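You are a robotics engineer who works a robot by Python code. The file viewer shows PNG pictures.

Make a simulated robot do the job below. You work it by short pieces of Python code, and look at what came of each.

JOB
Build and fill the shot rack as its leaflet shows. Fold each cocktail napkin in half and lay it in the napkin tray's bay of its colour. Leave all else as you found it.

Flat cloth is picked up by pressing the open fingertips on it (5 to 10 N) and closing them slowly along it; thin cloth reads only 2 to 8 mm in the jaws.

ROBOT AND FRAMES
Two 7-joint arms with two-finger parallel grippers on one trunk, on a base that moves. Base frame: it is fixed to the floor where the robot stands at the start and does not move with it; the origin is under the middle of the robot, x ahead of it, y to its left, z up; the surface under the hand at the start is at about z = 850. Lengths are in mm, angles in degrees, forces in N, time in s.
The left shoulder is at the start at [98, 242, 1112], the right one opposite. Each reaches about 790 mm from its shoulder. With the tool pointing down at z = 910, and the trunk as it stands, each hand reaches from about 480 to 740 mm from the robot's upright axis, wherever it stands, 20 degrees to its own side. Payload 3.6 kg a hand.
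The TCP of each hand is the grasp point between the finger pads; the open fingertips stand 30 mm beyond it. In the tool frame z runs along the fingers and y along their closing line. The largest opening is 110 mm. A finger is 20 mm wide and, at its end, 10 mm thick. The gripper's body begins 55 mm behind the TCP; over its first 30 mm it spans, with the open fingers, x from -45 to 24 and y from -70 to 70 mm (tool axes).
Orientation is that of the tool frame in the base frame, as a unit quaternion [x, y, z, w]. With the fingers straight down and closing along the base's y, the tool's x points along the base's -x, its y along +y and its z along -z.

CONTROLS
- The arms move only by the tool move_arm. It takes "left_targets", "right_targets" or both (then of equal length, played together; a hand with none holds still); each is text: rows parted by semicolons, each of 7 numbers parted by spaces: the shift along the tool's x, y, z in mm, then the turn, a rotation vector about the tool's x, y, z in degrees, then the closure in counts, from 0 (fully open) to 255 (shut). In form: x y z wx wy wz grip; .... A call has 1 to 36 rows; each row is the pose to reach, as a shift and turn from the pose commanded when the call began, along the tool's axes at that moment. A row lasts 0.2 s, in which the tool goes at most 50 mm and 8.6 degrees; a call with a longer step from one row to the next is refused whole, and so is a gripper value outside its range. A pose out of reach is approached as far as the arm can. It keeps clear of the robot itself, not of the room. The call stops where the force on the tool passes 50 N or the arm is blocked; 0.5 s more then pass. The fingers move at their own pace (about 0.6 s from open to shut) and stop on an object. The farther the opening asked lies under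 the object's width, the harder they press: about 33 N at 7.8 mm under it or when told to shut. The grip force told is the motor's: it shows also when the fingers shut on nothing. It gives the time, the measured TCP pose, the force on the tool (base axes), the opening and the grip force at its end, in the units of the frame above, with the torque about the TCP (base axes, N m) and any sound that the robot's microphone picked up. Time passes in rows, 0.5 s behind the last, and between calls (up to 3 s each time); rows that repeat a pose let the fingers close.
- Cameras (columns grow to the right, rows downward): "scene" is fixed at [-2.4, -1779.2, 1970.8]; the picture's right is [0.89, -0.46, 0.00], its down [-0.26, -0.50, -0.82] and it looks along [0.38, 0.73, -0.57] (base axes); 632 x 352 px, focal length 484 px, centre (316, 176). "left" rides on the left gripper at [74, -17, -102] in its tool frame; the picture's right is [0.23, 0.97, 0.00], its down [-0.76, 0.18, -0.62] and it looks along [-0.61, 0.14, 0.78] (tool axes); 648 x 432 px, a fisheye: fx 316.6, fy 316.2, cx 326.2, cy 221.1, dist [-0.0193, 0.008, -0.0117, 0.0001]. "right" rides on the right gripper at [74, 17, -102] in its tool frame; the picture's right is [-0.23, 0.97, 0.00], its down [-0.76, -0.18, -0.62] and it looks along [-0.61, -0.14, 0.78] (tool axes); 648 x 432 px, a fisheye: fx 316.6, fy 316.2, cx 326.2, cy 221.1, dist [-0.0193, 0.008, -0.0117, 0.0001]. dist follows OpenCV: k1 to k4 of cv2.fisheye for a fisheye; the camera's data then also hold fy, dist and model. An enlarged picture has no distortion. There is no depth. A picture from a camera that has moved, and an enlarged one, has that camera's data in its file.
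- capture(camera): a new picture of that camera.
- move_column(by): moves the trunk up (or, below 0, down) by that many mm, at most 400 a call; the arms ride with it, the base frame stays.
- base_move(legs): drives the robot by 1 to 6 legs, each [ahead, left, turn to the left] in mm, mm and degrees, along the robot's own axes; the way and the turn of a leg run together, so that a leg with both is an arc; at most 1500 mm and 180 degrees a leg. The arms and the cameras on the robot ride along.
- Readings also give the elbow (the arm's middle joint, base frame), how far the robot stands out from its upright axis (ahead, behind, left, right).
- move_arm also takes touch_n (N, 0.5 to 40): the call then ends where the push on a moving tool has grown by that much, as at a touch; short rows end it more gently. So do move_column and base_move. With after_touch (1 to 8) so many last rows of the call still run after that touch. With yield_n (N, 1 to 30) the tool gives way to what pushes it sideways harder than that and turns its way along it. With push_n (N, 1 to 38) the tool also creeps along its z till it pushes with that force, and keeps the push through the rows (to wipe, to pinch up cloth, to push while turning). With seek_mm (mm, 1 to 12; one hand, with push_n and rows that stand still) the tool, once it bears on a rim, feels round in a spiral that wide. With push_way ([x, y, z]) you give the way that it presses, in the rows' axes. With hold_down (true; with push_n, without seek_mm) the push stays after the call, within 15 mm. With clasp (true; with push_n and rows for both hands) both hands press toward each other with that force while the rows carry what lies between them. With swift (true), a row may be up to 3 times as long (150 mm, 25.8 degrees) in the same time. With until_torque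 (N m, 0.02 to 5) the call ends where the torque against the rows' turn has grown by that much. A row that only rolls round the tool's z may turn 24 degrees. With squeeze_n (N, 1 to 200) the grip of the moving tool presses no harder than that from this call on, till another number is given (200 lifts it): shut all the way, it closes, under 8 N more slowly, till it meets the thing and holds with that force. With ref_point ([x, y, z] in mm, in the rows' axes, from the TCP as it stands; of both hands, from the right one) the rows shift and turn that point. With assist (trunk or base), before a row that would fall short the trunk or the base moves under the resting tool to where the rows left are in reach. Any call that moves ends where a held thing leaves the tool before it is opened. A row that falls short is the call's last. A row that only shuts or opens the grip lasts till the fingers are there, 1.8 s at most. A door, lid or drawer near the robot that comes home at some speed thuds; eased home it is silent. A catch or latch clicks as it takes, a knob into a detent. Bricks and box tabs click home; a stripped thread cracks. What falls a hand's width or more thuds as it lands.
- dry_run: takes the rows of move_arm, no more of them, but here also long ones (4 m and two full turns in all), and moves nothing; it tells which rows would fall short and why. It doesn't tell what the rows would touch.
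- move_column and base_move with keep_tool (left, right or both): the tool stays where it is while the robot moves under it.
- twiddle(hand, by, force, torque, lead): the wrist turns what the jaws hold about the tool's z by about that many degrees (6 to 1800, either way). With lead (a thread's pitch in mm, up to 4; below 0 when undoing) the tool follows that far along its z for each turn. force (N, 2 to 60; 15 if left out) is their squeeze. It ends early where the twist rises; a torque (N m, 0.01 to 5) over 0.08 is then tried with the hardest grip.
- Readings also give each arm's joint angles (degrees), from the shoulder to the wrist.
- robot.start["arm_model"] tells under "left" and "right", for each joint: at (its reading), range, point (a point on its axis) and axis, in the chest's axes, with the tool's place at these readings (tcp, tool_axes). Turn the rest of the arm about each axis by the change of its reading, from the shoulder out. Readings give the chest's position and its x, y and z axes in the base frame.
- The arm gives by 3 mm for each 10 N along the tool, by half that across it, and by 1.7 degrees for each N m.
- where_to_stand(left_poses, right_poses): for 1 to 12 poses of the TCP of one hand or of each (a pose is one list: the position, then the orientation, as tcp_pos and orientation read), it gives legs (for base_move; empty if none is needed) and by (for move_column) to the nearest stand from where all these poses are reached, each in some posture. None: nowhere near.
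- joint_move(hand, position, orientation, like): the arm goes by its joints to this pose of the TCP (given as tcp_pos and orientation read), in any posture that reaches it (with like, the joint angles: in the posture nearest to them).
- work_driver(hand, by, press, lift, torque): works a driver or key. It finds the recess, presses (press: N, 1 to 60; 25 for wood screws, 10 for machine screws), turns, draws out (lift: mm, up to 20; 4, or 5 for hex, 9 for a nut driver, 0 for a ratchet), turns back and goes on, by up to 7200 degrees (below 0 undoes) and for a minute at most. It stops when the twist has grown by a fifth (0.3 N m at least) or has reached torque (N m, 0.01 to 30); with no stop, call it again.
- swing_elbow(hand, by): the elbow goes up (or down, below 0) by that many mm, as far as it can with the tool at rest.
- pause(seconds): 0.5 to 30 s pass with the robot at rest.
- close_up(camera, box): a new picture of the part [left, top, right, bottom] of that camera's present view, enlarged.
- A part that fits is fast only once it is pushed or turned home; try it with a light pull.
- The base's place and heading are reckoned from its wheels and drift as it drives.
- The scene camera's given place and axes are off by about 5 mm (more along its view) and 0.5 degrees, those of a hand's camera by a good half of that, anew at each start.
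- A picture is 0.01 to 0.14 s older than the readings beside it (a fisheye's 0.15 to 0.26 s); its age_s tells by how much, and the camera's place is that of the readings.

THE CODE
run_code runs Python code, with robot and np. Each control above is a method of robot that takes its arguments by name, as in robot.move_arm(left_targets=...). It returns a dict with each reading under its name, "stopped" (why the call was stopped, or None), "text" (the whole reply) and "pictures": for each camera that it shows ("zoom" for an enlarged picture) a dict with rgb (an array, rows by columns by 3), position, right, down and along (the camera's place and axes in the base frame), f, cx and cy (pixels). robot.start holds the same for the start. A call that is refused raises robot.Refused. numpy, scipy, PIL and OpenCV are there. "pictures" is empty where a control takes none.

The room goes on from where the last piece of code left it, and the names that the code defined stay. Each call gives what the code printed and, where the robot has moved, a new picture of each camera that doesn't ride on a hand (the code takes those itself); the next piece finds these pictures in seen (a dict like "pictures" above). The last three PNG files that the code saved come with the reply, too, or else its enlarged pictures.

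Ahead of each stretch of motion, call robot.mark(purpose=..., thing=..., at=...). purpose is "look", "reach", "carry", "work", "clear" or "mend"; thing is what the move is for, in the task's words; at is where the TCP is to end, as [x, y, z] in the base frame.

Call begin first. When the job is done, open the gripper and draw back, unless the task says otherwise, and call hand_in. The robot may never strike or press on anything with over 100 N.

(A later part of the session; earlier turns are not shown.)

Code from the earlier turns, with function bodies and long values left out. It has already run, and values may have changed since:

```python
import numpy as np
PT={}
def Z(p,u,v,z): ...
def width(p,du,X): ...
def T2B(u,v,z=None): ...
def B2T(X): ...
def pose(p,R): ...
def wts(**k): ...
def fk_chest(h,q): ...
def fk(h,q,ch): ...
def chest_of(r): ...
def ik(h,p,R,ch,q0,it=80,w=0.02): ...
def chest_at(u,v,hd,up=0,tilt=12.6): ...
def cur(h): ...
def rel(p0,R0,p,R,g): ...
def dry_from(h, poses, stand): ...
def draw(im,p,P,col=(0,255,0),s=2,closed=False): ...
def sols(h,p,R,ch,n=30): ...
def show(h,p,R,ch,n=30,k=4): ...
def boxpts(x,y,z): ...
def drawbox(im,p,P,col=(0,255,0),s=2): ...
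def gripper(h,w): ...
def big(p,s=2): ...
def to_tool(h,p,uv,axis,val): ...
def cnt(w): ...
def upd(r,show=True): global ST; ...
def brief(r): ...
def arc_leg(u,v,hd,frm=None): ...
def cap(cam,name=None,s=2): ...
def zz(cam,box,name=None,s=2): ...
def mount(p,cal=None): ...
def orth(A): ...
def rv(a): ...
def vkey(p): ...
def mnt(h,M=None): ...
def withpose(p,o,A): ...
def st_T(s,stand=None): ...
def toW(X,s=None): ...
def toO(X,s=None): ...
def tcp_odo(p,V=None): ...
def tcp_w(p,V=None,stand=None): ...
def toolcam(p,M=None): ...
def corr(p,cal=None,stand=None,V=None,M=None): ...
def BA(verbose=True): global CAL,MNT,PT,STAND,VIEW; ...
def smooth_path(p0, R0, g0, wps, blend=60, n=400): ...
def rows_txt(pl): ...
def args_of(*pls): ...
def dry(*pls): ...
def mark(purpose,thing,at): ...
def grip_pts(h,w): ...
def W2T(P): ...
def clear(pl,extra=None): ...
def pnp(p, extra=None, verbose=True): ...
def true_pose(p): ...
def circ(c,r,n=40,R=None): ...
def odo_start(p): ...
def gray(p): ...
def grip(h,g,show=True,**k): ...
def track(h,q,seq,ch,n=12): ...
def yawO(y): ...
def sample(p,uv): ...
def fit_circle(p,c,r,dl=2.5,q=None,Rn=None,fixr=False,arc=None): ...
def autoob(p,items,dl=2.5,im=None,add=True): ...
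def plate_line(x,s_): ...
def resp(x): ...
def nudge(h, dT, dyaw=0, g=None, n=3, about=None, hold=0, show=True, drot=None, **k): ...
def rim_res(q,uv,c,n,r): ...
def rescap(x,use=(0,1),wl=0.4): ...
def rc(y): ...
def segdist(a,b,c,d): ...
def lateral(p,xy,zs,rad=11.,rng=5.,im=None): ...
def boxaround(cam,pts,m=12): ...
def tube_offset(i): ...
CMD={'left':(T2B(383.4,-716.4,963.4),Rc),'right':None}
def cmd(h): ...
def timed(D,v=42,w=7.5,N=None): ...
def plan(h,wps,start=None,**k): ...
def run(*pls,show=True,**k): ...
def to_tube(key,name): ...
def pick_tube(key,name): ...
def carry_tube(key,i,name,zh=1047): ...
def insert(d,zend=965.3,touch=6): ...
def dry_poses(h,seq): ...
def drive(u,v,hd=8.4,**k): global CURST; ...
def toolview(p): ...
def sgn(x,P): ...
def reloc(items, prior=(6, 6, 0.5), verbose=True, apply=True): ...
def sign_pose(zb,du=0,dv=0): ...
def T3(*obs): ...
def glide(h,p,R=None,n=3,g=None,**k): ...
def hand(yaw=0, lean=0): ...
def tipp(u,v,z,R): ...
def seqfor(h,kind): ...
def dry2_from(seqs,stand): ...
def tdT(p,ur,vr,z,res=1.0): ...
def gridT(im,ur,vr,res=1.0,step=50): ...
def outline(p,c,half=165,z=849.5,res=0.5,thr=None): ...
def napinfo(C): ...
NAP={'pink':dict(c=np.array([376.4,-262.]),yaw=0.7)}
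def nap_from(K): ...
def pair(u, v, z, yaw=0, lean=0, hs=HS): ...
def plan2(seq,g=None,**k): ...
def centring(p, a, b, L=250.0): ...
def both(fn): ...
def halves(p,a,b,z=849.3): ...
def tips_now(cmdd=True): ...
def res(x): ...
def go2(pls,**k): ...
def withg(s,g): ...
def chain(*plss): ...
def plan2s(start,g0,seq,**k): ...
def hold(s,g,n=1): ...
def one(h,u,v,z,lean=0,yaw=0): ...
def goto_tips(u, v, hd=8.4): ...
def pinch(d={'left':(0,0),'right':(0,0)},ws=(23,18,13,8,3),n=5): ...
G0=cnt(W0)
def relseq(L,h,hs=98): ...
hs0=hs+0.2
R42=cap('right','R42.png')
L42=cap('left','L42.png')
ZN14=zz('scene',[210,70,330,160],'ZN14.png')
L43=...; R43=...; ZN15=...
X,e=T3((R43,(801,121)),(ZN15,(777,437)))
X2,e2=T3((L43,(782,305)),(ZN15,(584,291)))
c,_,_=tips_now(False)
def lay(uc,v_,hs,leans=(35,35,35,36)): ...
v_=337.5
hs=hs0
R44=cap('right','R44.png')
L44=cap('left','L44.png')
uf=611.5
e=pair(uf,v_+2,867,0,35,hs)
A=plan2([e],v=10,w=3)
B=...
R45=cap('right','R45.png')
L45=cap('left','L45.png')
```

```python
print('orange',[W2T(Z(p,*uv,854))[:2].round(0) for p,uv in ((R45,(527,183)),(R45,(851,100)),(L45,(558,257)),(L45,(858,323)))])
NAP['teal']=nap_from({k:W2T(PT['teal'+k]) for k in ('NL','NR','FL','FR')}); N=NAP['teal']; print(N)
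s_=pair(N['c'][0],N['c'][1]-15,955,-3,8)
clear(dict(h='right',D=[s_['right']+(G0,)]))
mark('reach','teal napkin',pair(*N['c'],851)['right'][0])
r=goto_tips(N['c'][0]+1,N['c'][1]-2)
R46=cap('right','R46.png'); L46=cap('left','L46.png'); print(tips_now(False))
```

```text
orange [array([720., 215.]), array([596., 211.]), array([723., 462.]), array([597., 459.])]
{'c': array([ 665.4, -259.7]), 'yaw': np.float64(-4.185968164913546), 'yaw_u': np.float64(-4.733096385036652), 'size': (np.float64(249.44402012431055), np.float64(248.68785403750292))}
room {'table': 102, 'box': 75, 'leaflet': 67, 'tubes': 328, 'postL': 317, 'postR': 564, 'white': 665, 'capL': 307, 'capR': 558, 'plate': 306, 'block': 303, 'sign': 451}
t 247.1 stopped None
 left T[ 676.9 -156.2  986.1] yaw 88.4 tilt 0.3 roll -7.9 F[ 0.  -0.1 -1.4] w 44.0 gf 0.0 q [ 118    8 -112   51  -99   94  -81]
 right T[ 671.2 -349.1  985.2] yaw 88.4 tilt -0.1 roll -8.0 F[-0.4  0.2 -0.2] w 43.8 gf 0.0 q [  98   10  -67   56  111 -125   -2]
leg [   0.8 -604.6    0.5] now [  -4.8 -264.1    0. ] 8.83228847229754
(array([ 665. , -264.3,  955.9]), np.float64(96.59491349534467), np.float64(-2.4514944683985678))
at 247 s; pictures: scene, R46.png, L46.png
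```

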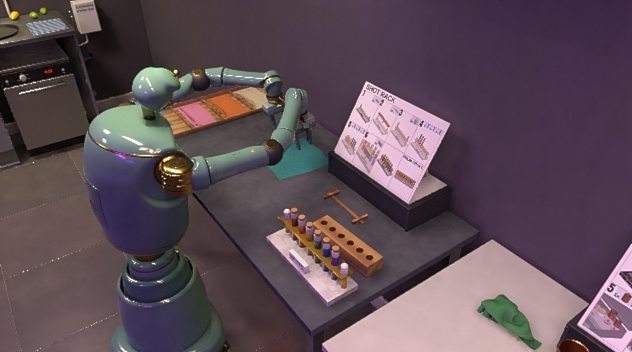

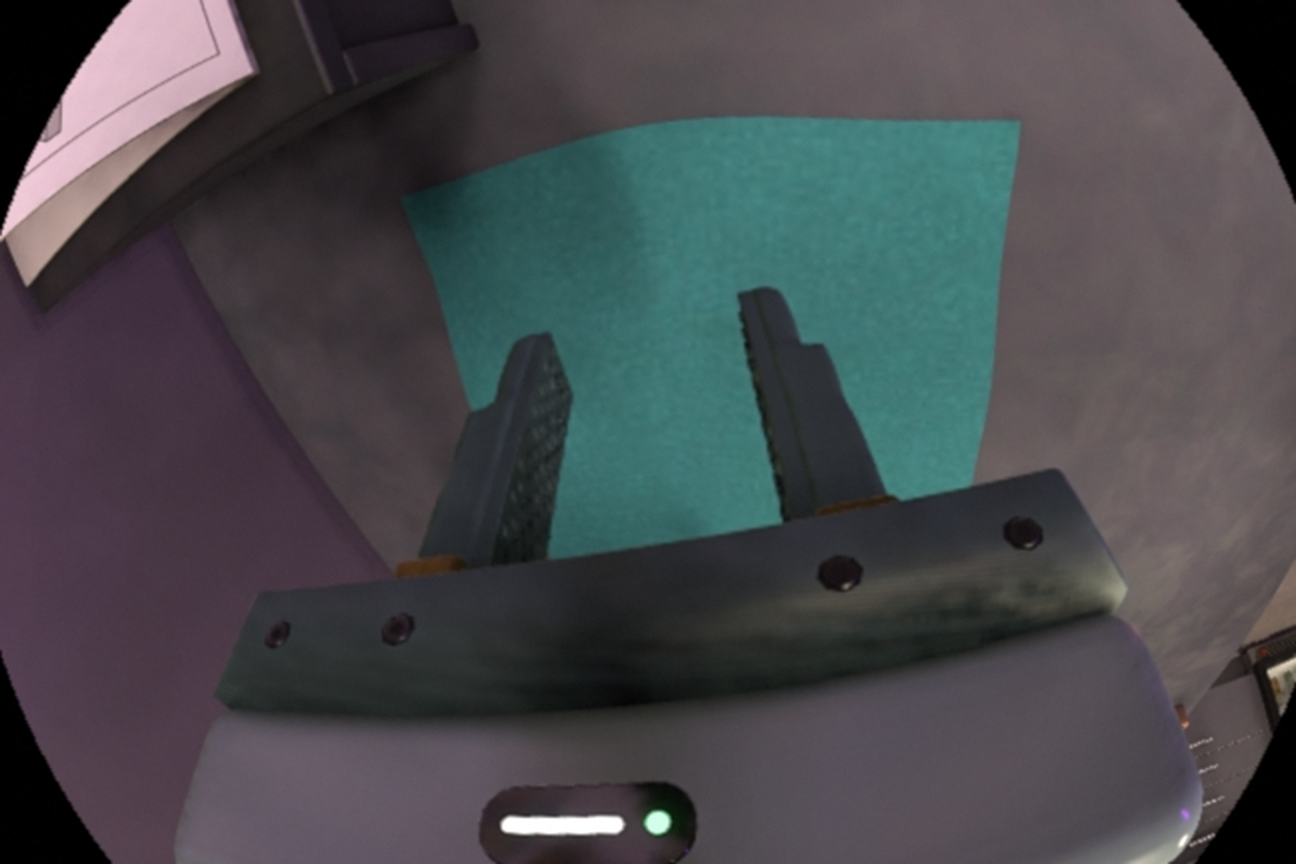

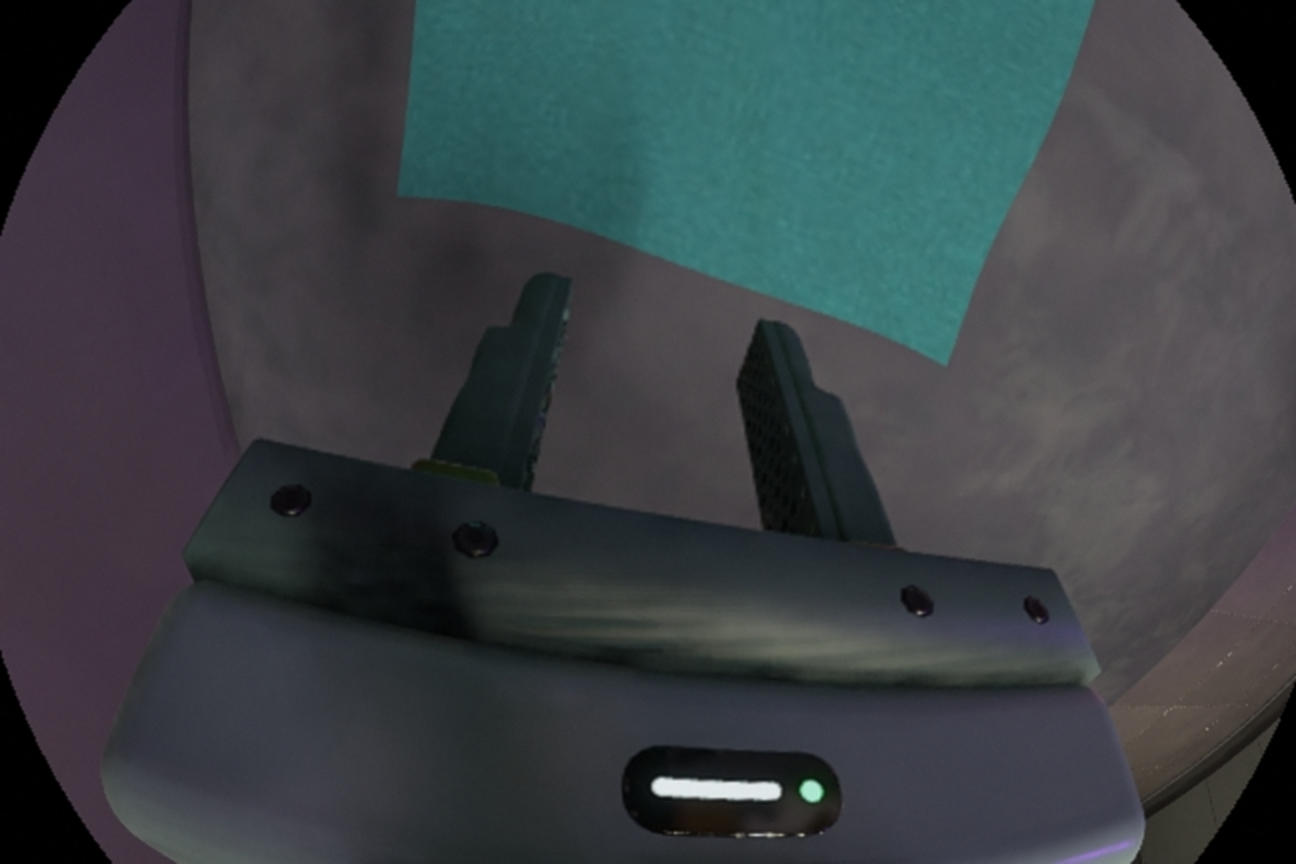

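```python
reloc([(R46,'tealNR',(1021,121)),(R46,'tealFR',(401,198)),(L46,'tealNL',(948,367)),(L46,'tealFL',(398,196))])
c=N['c']+[2,-2.5]
pls=plan2([pair(*c,885,N['yaw']),pair(*c,857,N['yaw'])],blend=20,v=32); clear(pls[1])
r=go2(pls)
R47=cap('right','R47.png'); L47=cap('left','L47.png')
print({h:B2T(CMD[h][0]) for h in CMD})
```

```text
stand [-12.8  -4.5  -0.8] -> [-10.    1.   -0.8] res [-1.4 -0.4  1.2 -1.6 -2.1  0.3  0.9  0.6]
room {'table': 8, 'box': 64, 'leaflet': 68, 'tubes': 338, 'postL': 311, 'postR': 568, 'white': 650, 'capL': 306, 'capR': 564, 'plate': 295, 'block': 277, 'sign': 442}
dry (6 rows): every row is in reach
t 248.6 stopped None
 left T[ 682.  -154.7  886. ] yaw 86.4 tilt -0.1 roll 0.1 F[-0.6  0.4 -0.7] w 44.0 gf 0.1 q [ 104   -2 -114   28  -97   96  -96]
 right T[ 671.2 -352.8  886.5] yaw 86.5 tilt -0.2 roll 0.1 F[-0.5 -1.1  0. ] w 43.8 gf 0.0 q [  90    5  -67   43  105 -118  -12]
 left joints allow a turn about the tool's z of: [70.0, -270.0] | right joints allow a turn about the tool's z of: [190.0, -160.0]
{'left': array([ 682.9, -157.4,  887. ]), 'right': array([ 671.3, -353.1,  887. ])}
at 249 s; pictures: scene, R47.png, L47.png
```

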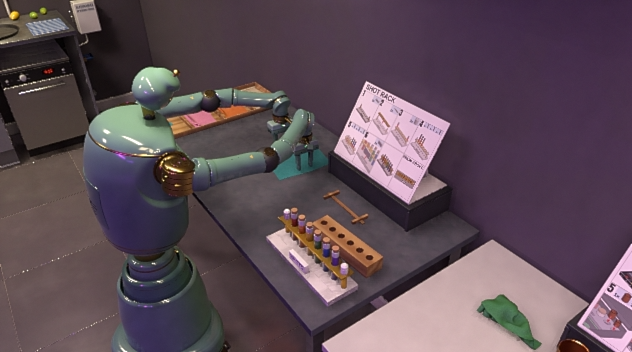

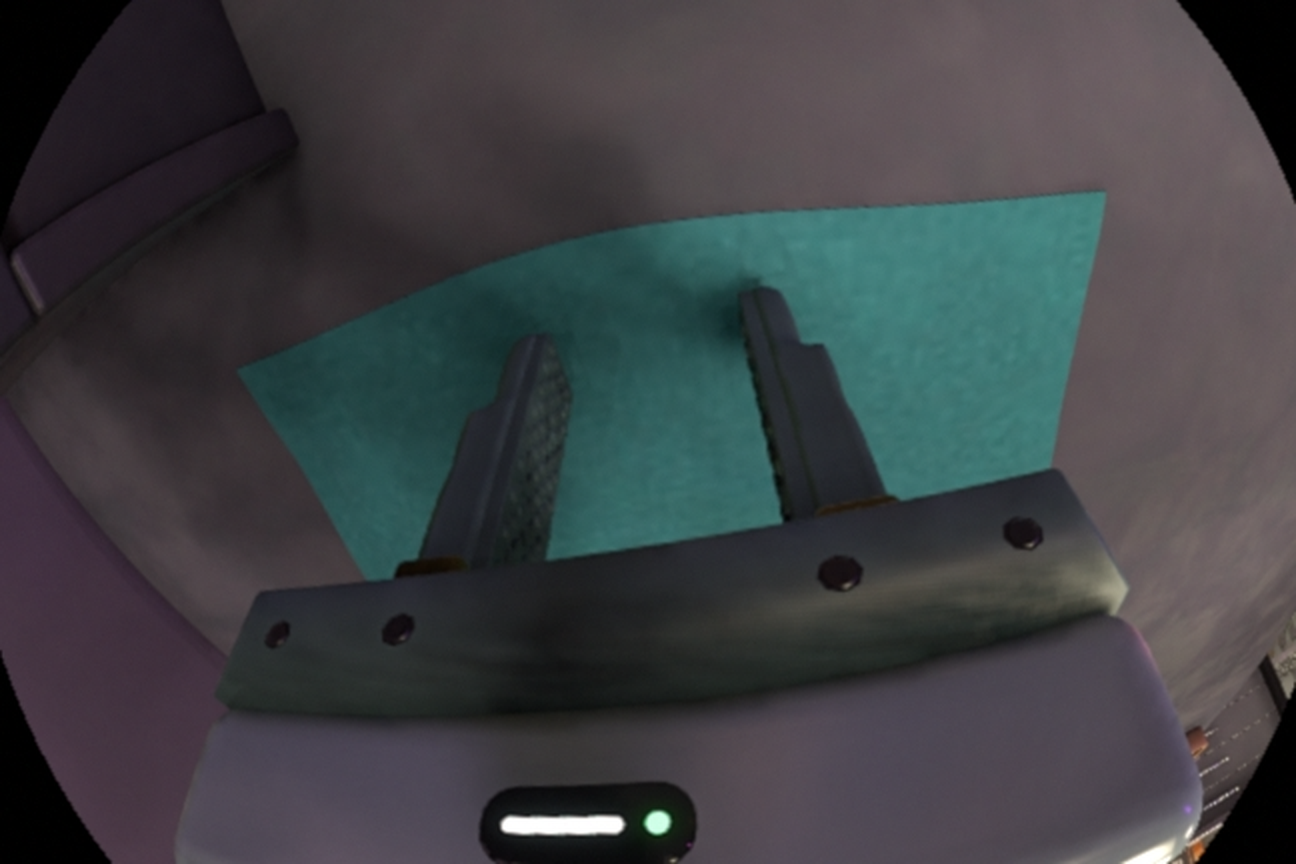

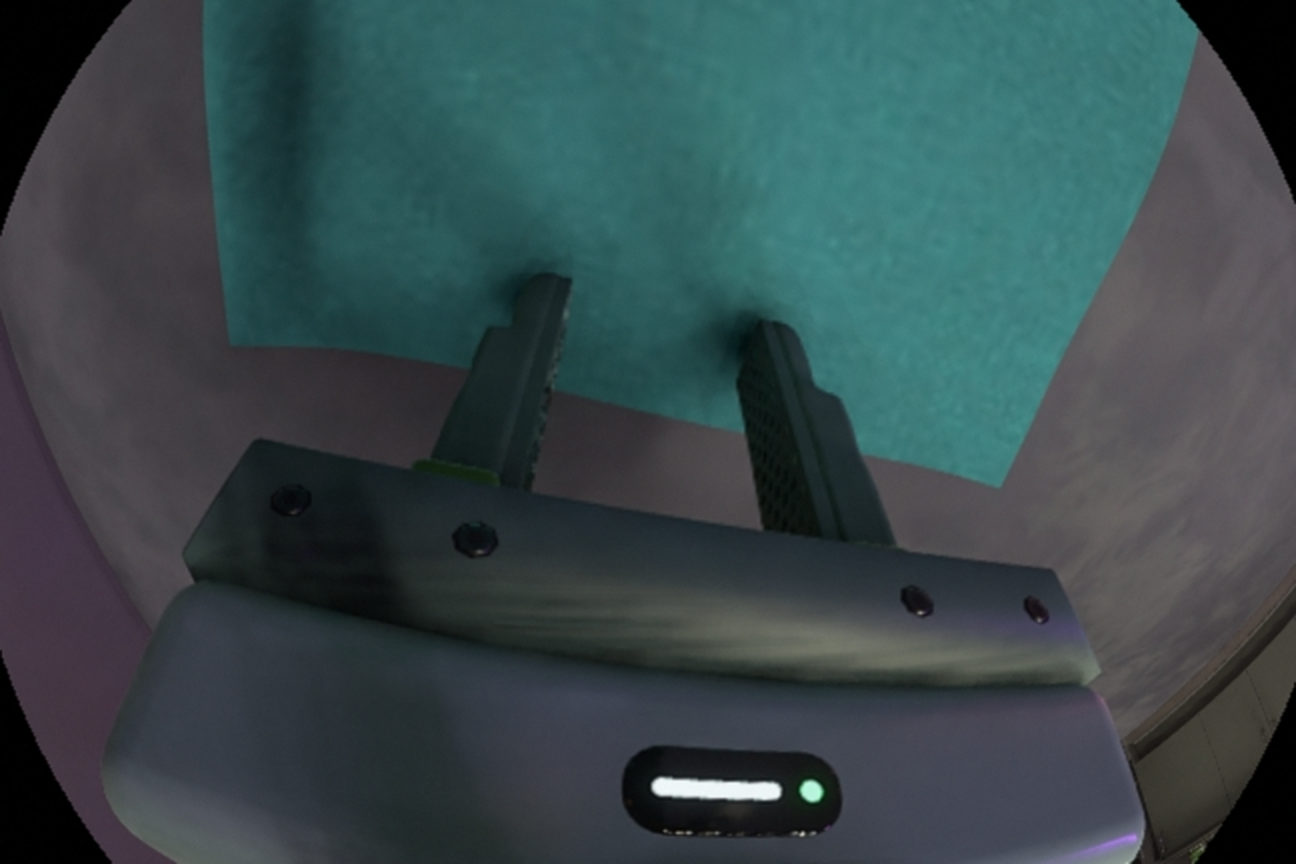

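```python
def centring2(p,a,b,L,want):
    from scipy.optimize import brentq
    z=brentq(lambda z:np.linalg.norm(Z(p,*a,z)-Z(p,*b,z))-L,820,880)
    A,B=W2T(Z(p,*a,z)),W2T(Z(p,*b,z)); pc,Rc_=cmd(p['cam']); tip=W2T(toW(pc+30*Rc_.apply([0,0,1]))); e=(B-A)/L; n=np.array([-e[1],e[0],0])
    o=np.array([np.dot(tip-(A+B)/2,e),np.dot(tip-A,n)]); d=(want[0]-o[0])*e+(want[1]-o[1])*n
    print(p['cam'],'z %.1f'%z,'commanded offsets',o,'fix',d[:2]); return np.clip(d[:2],-6,6)
dR=centring2(R47,(1106,191),(238,370),251.3,(1.3,24.5)); dL=centring2(L47,(1001,488),(229,345),252,(2.0,-28.5))
mark('work','pinch the teal napkin along its midline',cmd('right')[0]-[0,0,6])
r=pinch({'left':tuple(dL),'right':tuple(dR)},ws=(38,32,26,20,14,8),n=4)
R48=cap('right','R48.png'); L48=cap('left','L48.png'); zz('right',[260,90,380,200],'z1.png')
```

```text
right z 848.6 commanded offsets [ 2.5 21. ] fix [-0.9  3.6]
left z 849.2 commanded offsets [  2.6 -33.2] fix [-0.2  4.8]
t 257.2 stopped None
 left T[ 681.1 -150.4  882. ] yaw 87.0 tilt -0.3 roll -0.3 F[-0.8 -1.4  6.8] w 1.9 gf 18.3 q [ 104   -1 -114   30  -97   95  -95]
 right T[ 668.5 -348.3  880.5] yaw 86.5 tilt -0.1 roll -0.1 F[-3.2 -0.3  6.1] w 2.1 gf 13.3 q [  90    5  -67   42  104 -117  -12]
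 left joints allow a turn about the tool's z of: [70.0, -270.0] | right joints allow a turn about the tool's z of: [190.0, -160.0]
['left_wrist_torque: [-0.01, 0.02, 0.03]', 'right_wrist_torque: [-0.01, 0.08, 0.0]']
at 257 s; pictures: scene, R48.png, L48.png, z1.png
```

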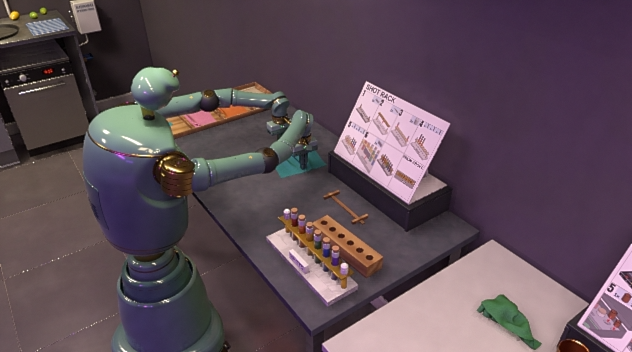

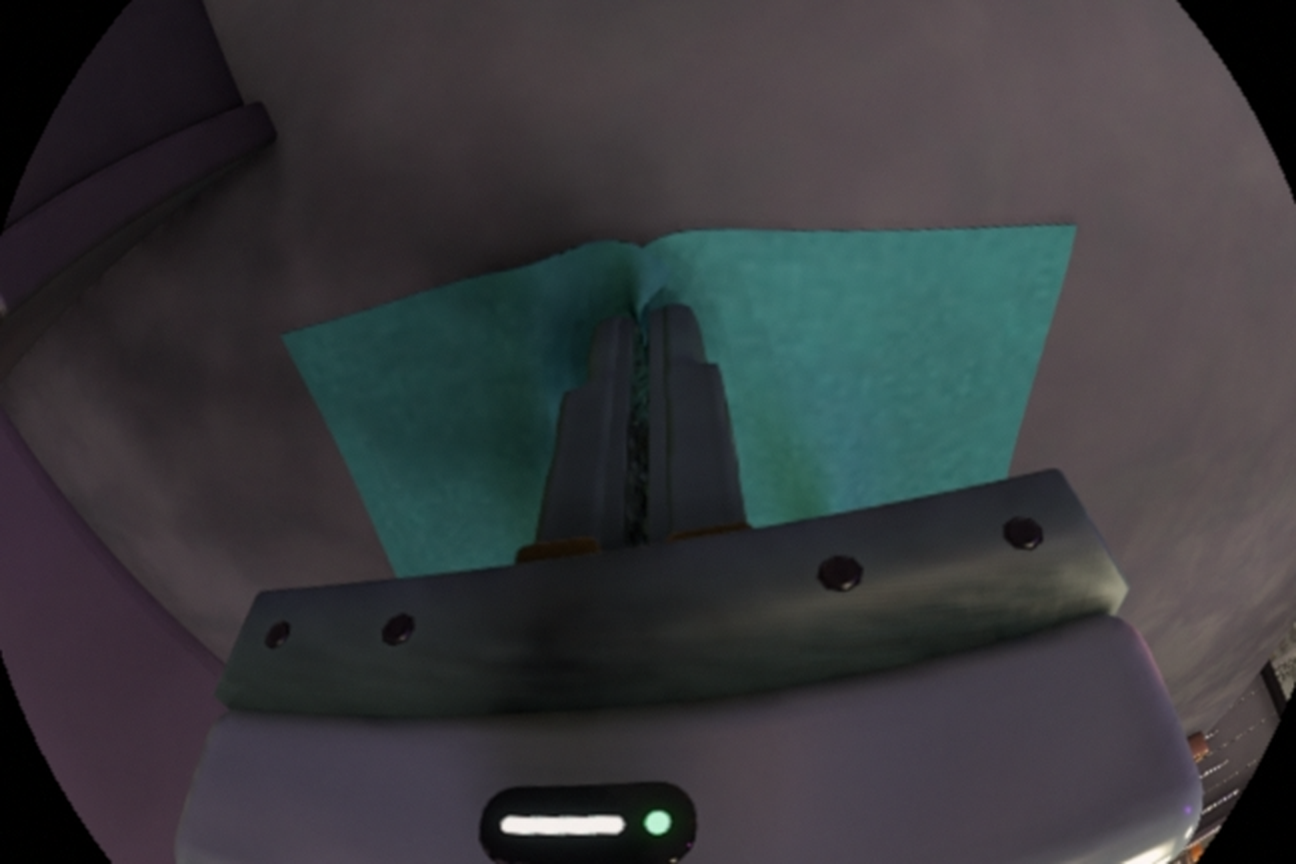

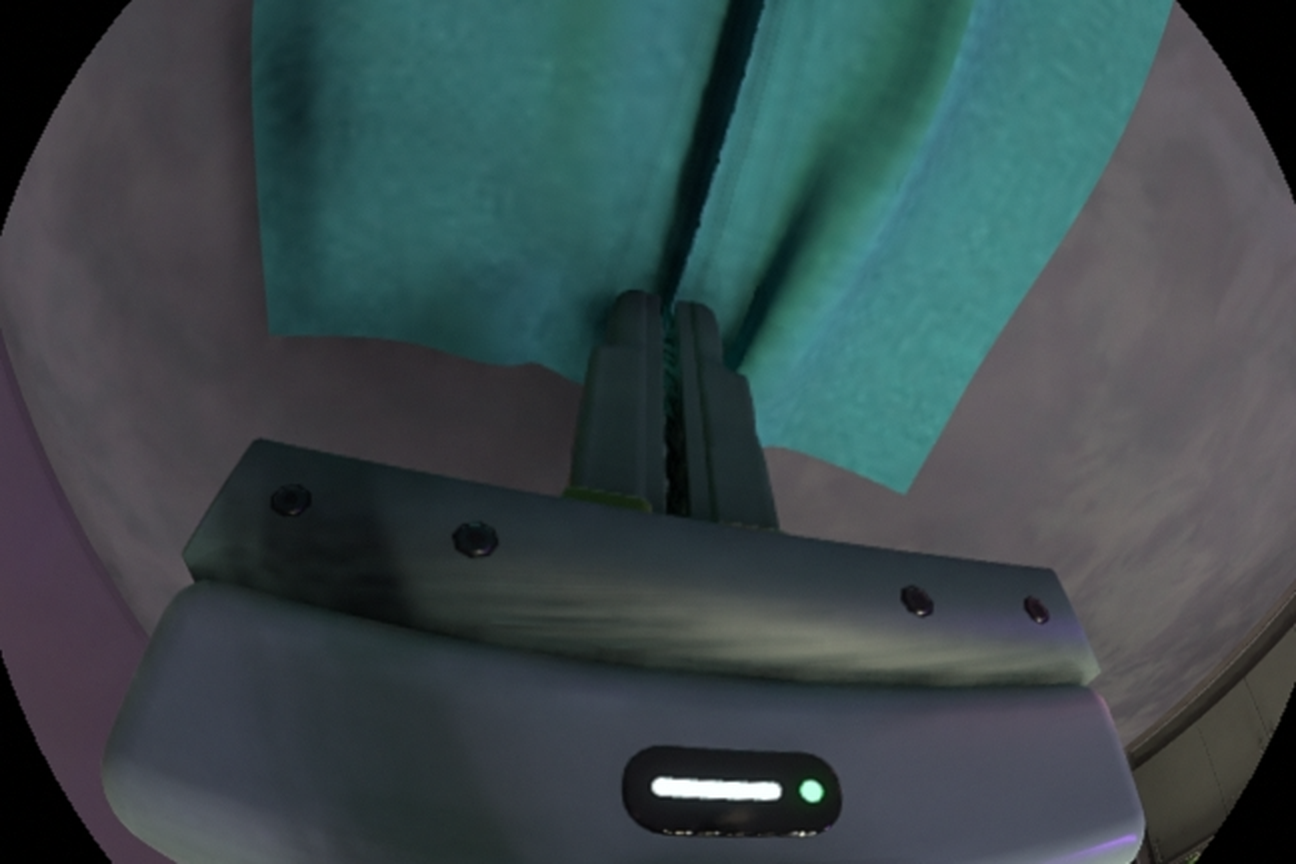

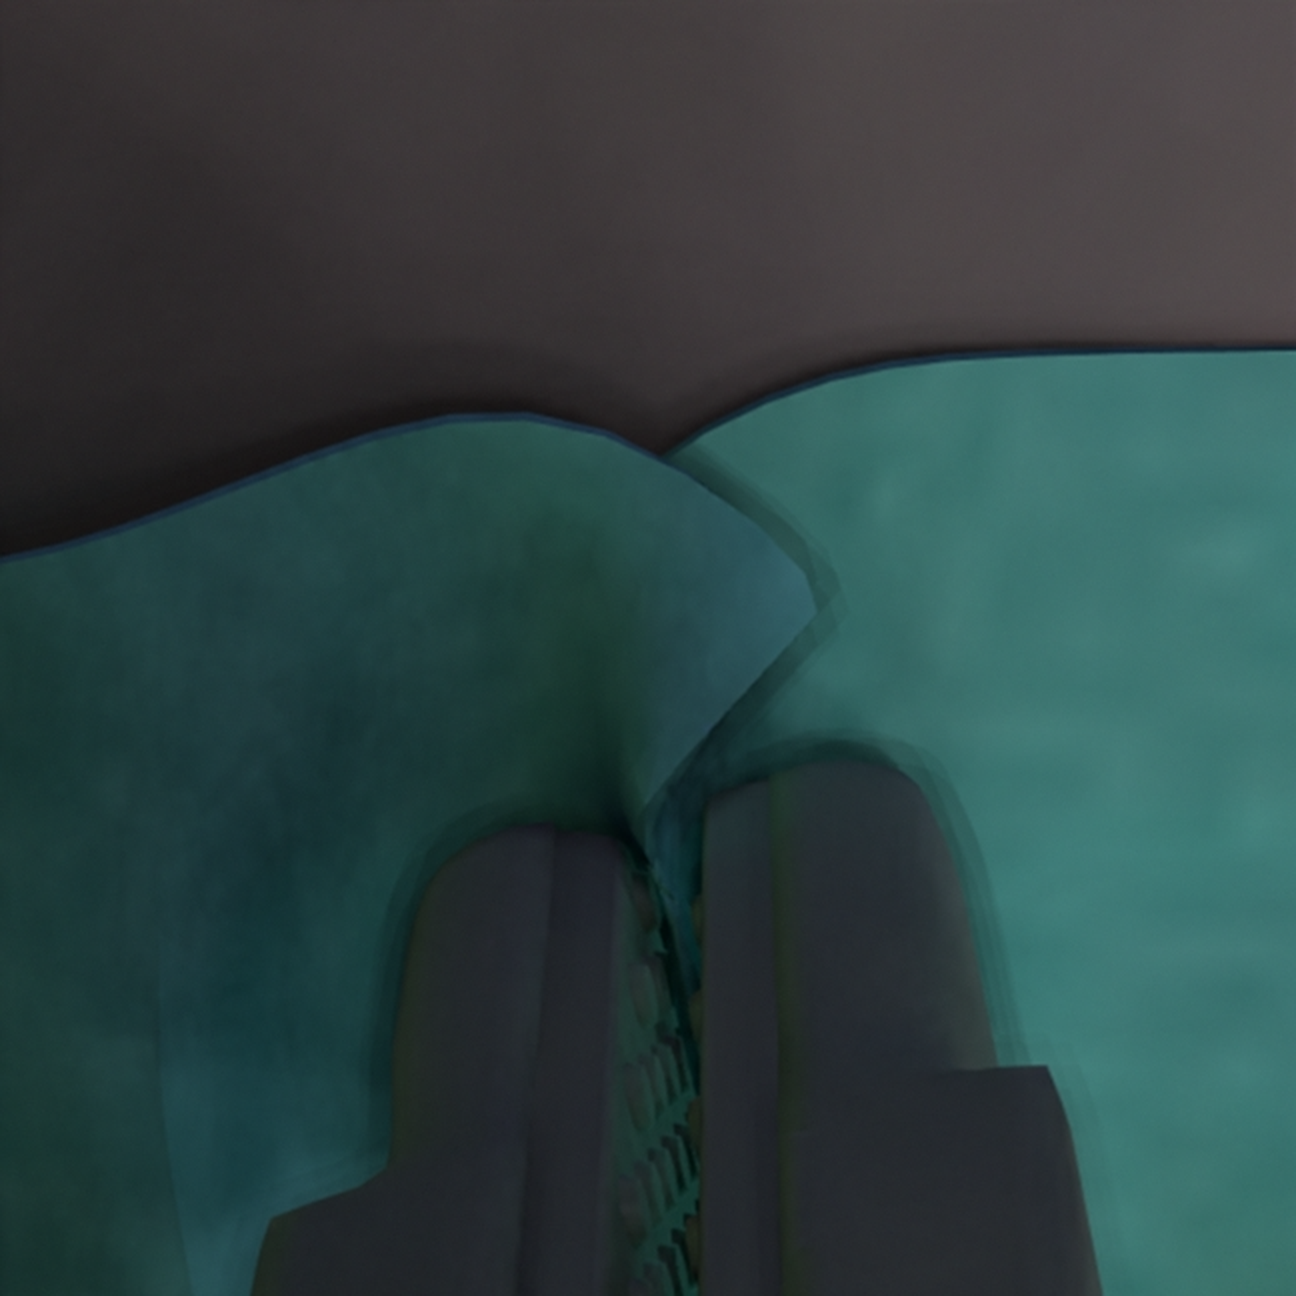

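```python
halves(R48,(1076,225),(282,337),848.3); halves(L48,(906,494),(270,334),848.3)
ZN18=zz('scene',[260,130,335,185],'ZN18.png'); zz('left',[200,20,480,250],'z2.png')
```

```text
right [ 543.4 -360.9] [ 751.2 -390.4] tip [ 657.5 -355.2  850.5] near 113.3 far 96.1
left [ 586.7 -114.6] [ 781. -142.] tip [ 673.  -157.6  852. ] near 89.0 far 106.7
at 257 s; pictures: ZN18.png, z2.png
```

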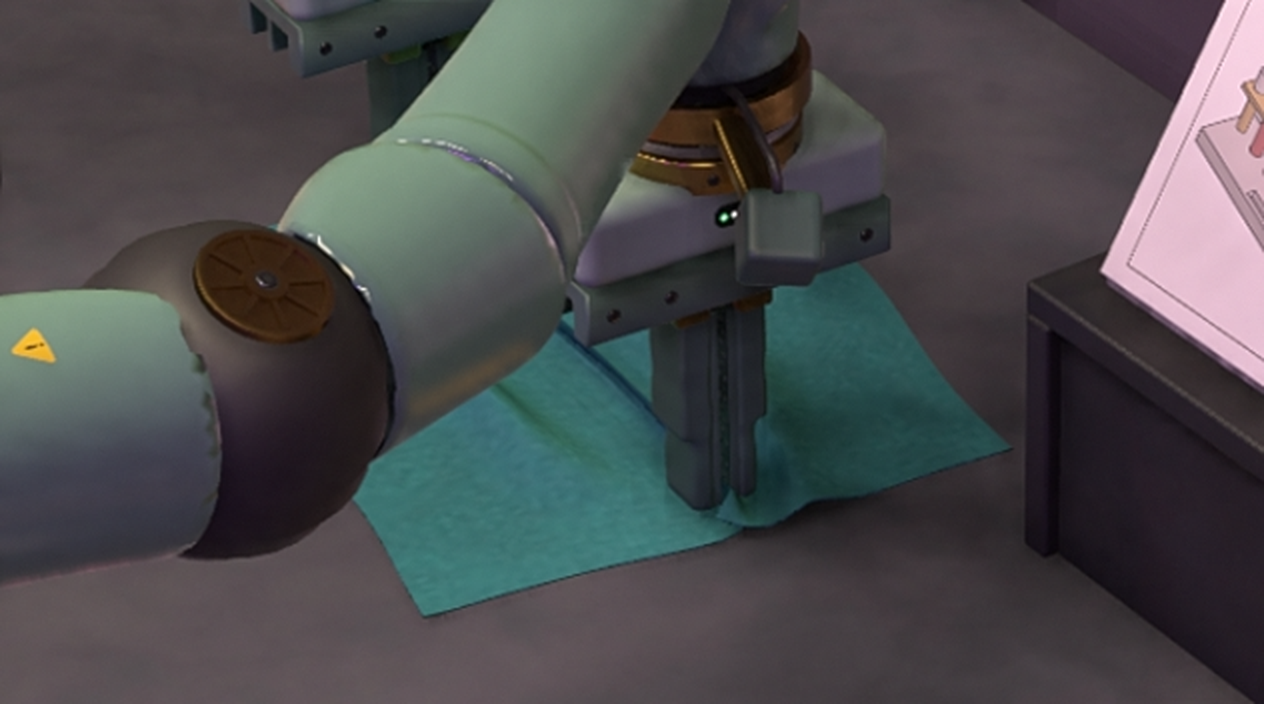

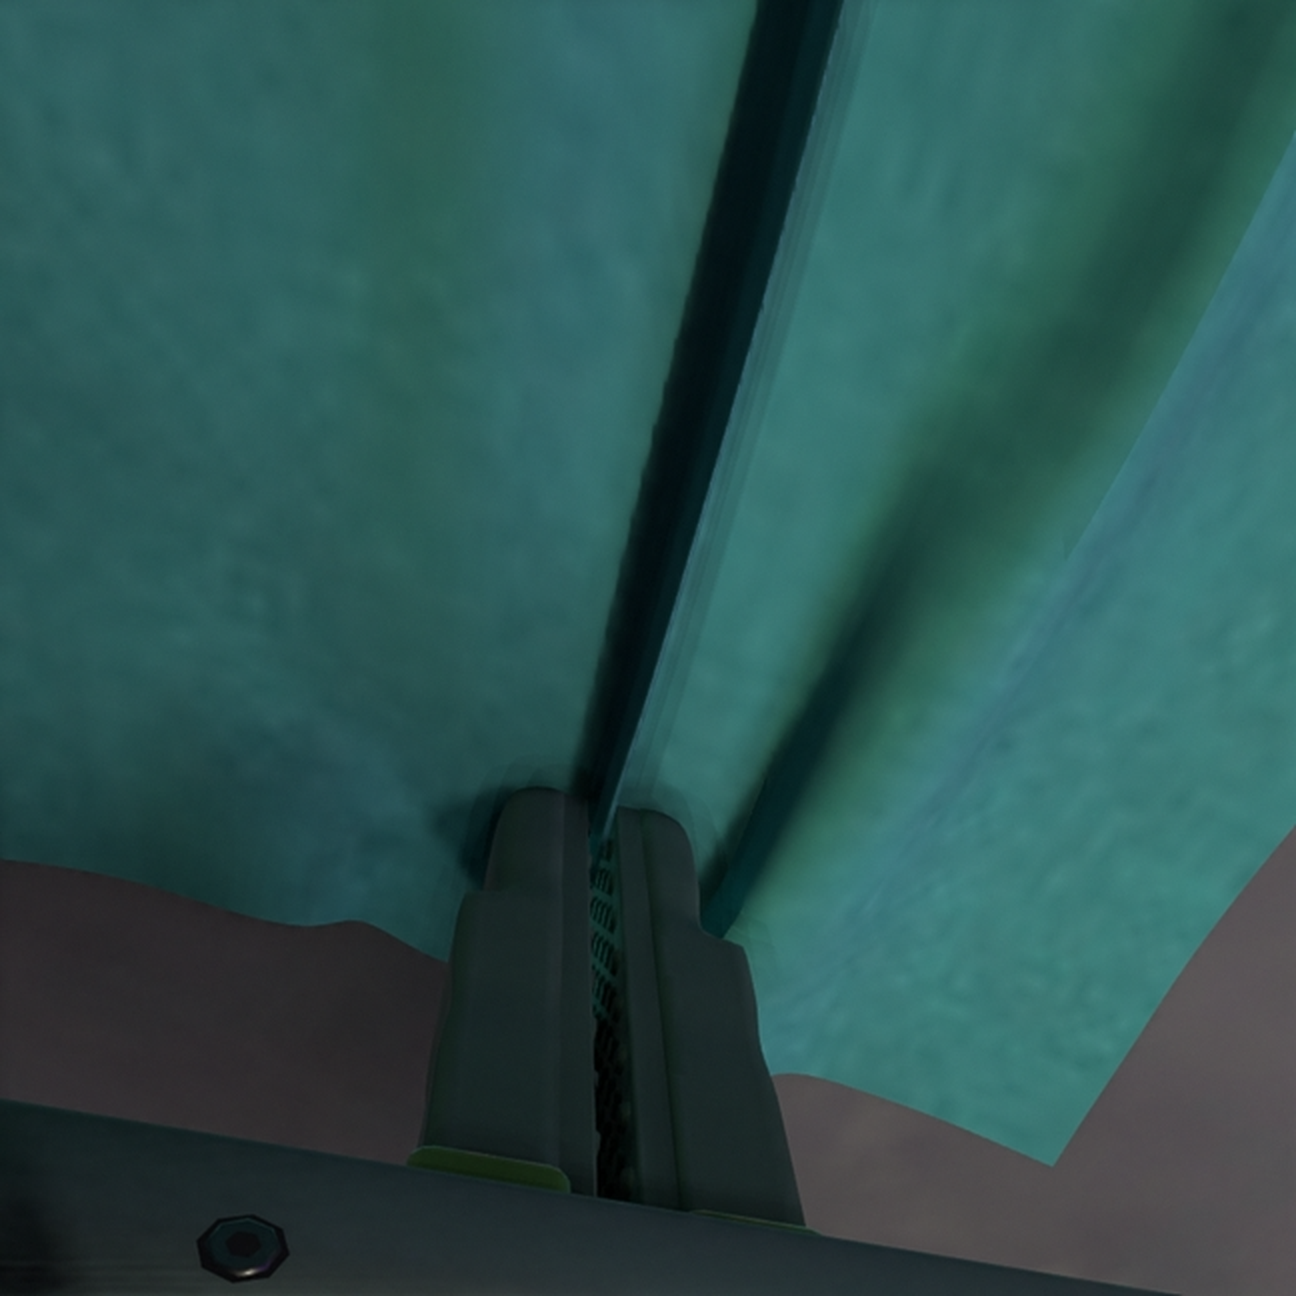

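```python
c,hs,yw=tips_now(); print(c,hs,yw); hs0=hs+0.1
pls=plan2([pair(c[0],c[1],985,yw*0.7,22,hs0),pair(692,c[1]-4,1012,0,34,hs0)],v=28,w=6,blend=30); clear(pls[1])
mark('work','lift the teal napkin so that it folds in half',pls[1]['rows'][-1][0])
r=go2(pls)
R49=cap('right','R49.png'); L49=cap('left','L49.png'); ZN19=zz('scene',[255,100,355,180],'ZN19.png')
```

```text
[ 665.2 -256.4  851.3] 99.07388427759166 -4.497000600853349
room {'table': 2, 'box': 69, 'leaflet': 74, 'tubes': 328, 'postL': 308, 'postR': 569, 'white': 654, 'capL': 301, 'capR': 565, 'plate': 294, 'block': 279, 'sign': 443}
dry (9 rows): every row is in reach
t 259.5 stopped None
 left T[ 686.  -155.2 1032.2] yaw 90.5 tilt 0.1 roll -33.7 F[-0.2 -1.6  0. ] w 1.9 gf 18.1 q [ 125   18 -111   78 -117   75  -48]
 right T[ 688.1 -353.2 1033.4] yaw 91.0 tilt -0.1 roll -33.9 F[ 0.6  1.4 -0.5] w 2.0 gf 13.2 q [  96   19  -65   80   87 -111   -2]
 left joints allow a turn about the tool's z of: [130.0, -240.0] | right joints allow a turn about the tool's z of: [170.0, -170.0]
at 261 s; pictures: scene, R49.png, L49.png, ZN19.png
```

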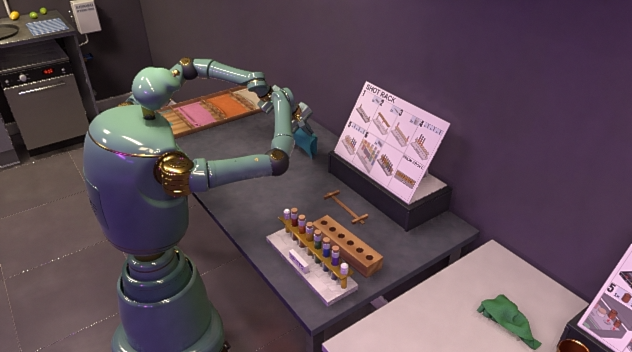

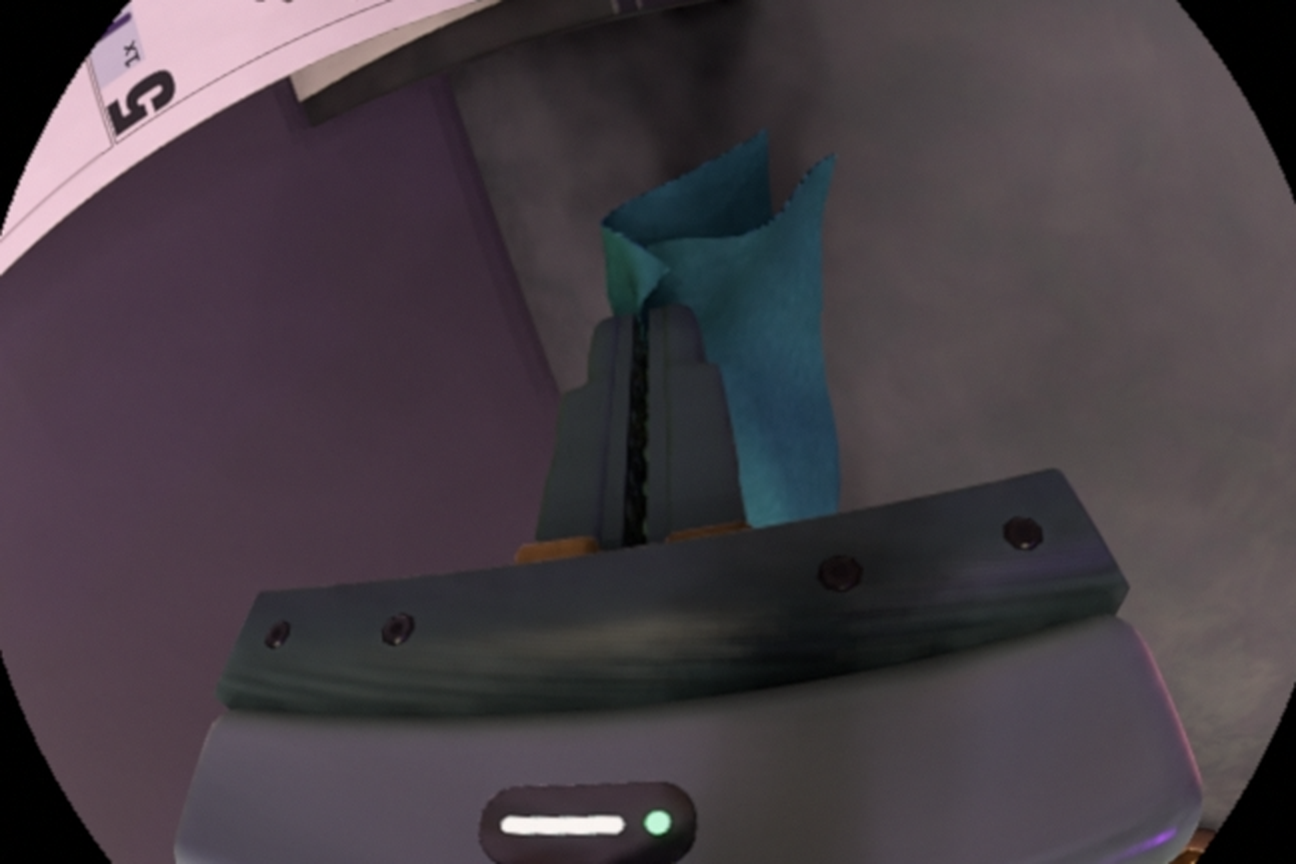

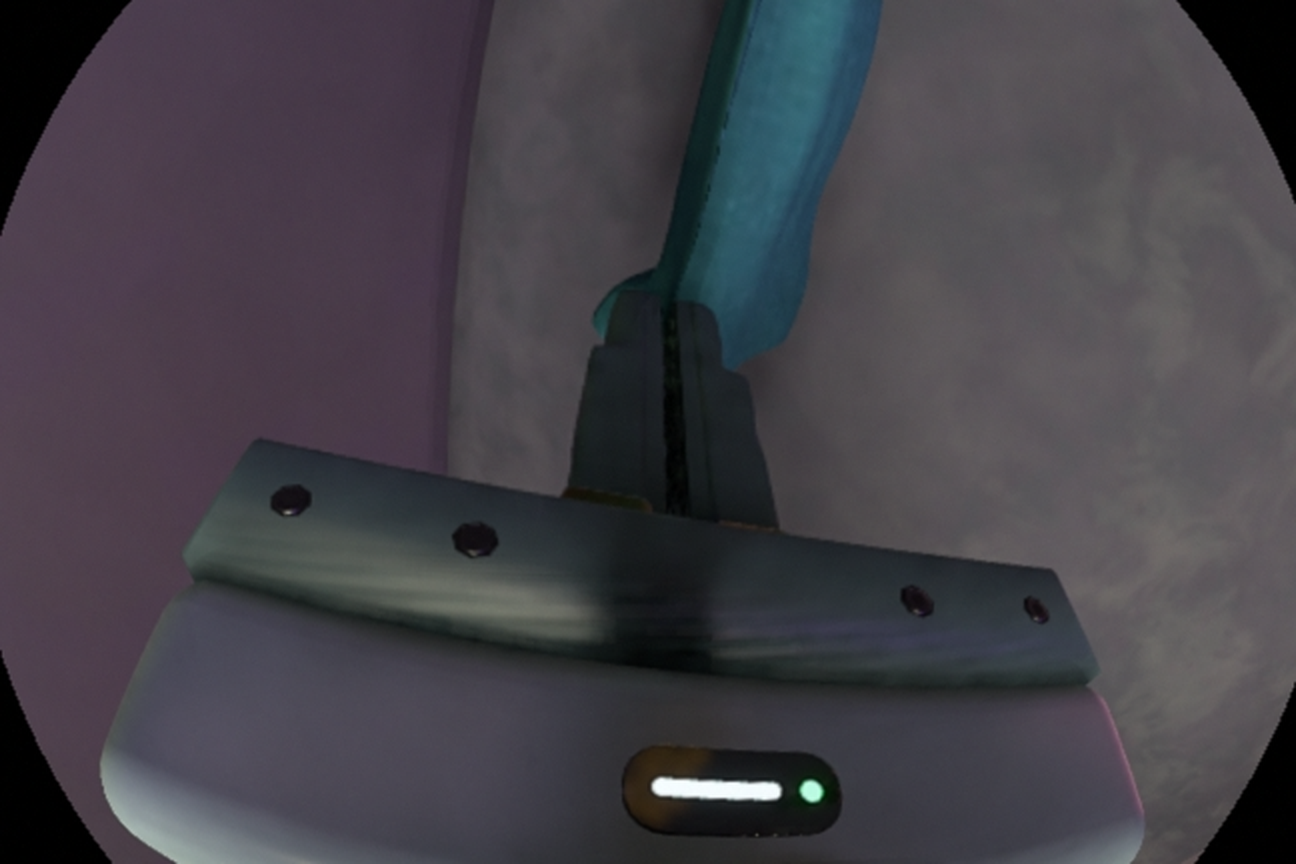

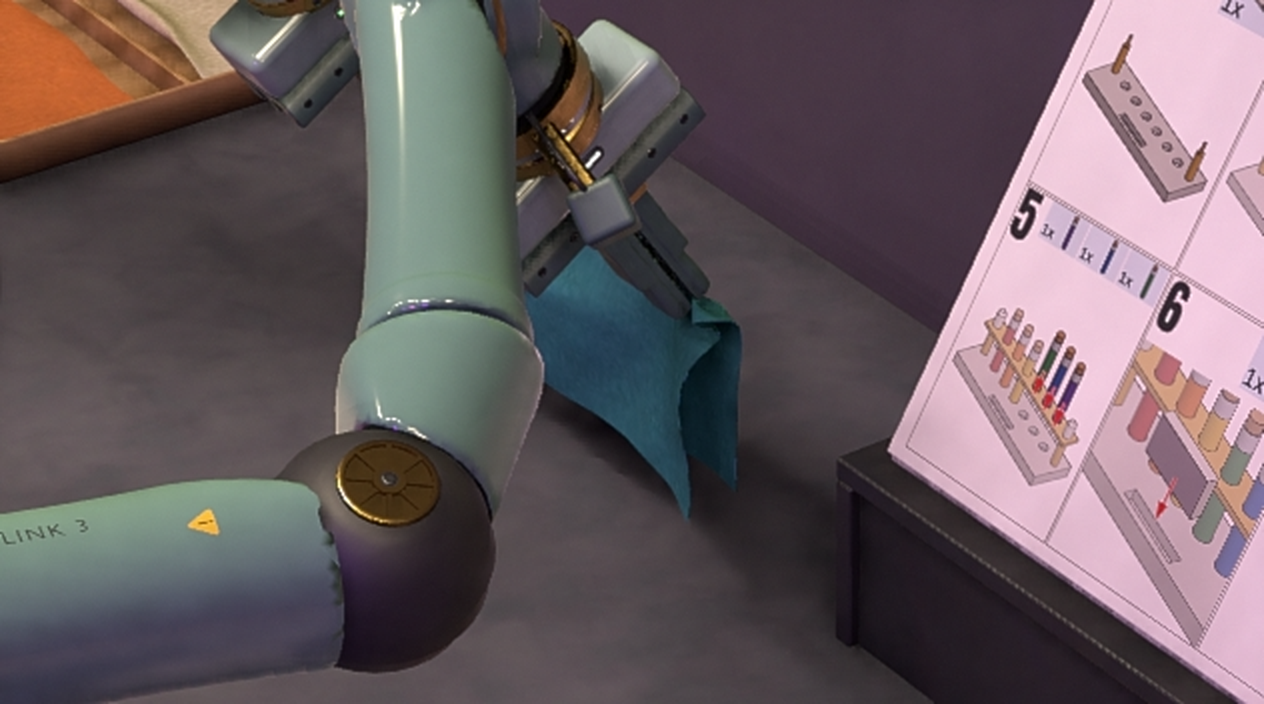

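```python
for nm,a,b_ in (('near',(837,153),(689,520)),('far',(767,128),(735,491)),('peak',(668,270),(692,318)),('far bend',(602,222),(739,324))):
    X,e=T3((R49,a),(ZN19,b_)); print(nm,W2T(X),e)
print(tips_now(False))
zz('right',[280,50,430,200],'z1.png'); zz('left',[270,60,430,220],'z2.png')
```

```text
near [ 686.7 -375.4  892.4] [1.0, 1.0]
far [ 704.5 -388.8  908.9] [0.4, 0.4]
peak [ 689.2 -377.8 1001.7] [0.3, 0.3]
far bend [ 708.4 -388.   997.1] [0.1, 0.1]
(array([ 694. , -261.3, 1007.9]), np.float64(98.98693238837085), np.float64(-0.18223258321877026))
at 261 s; pictures: z1.png, z2.png
```

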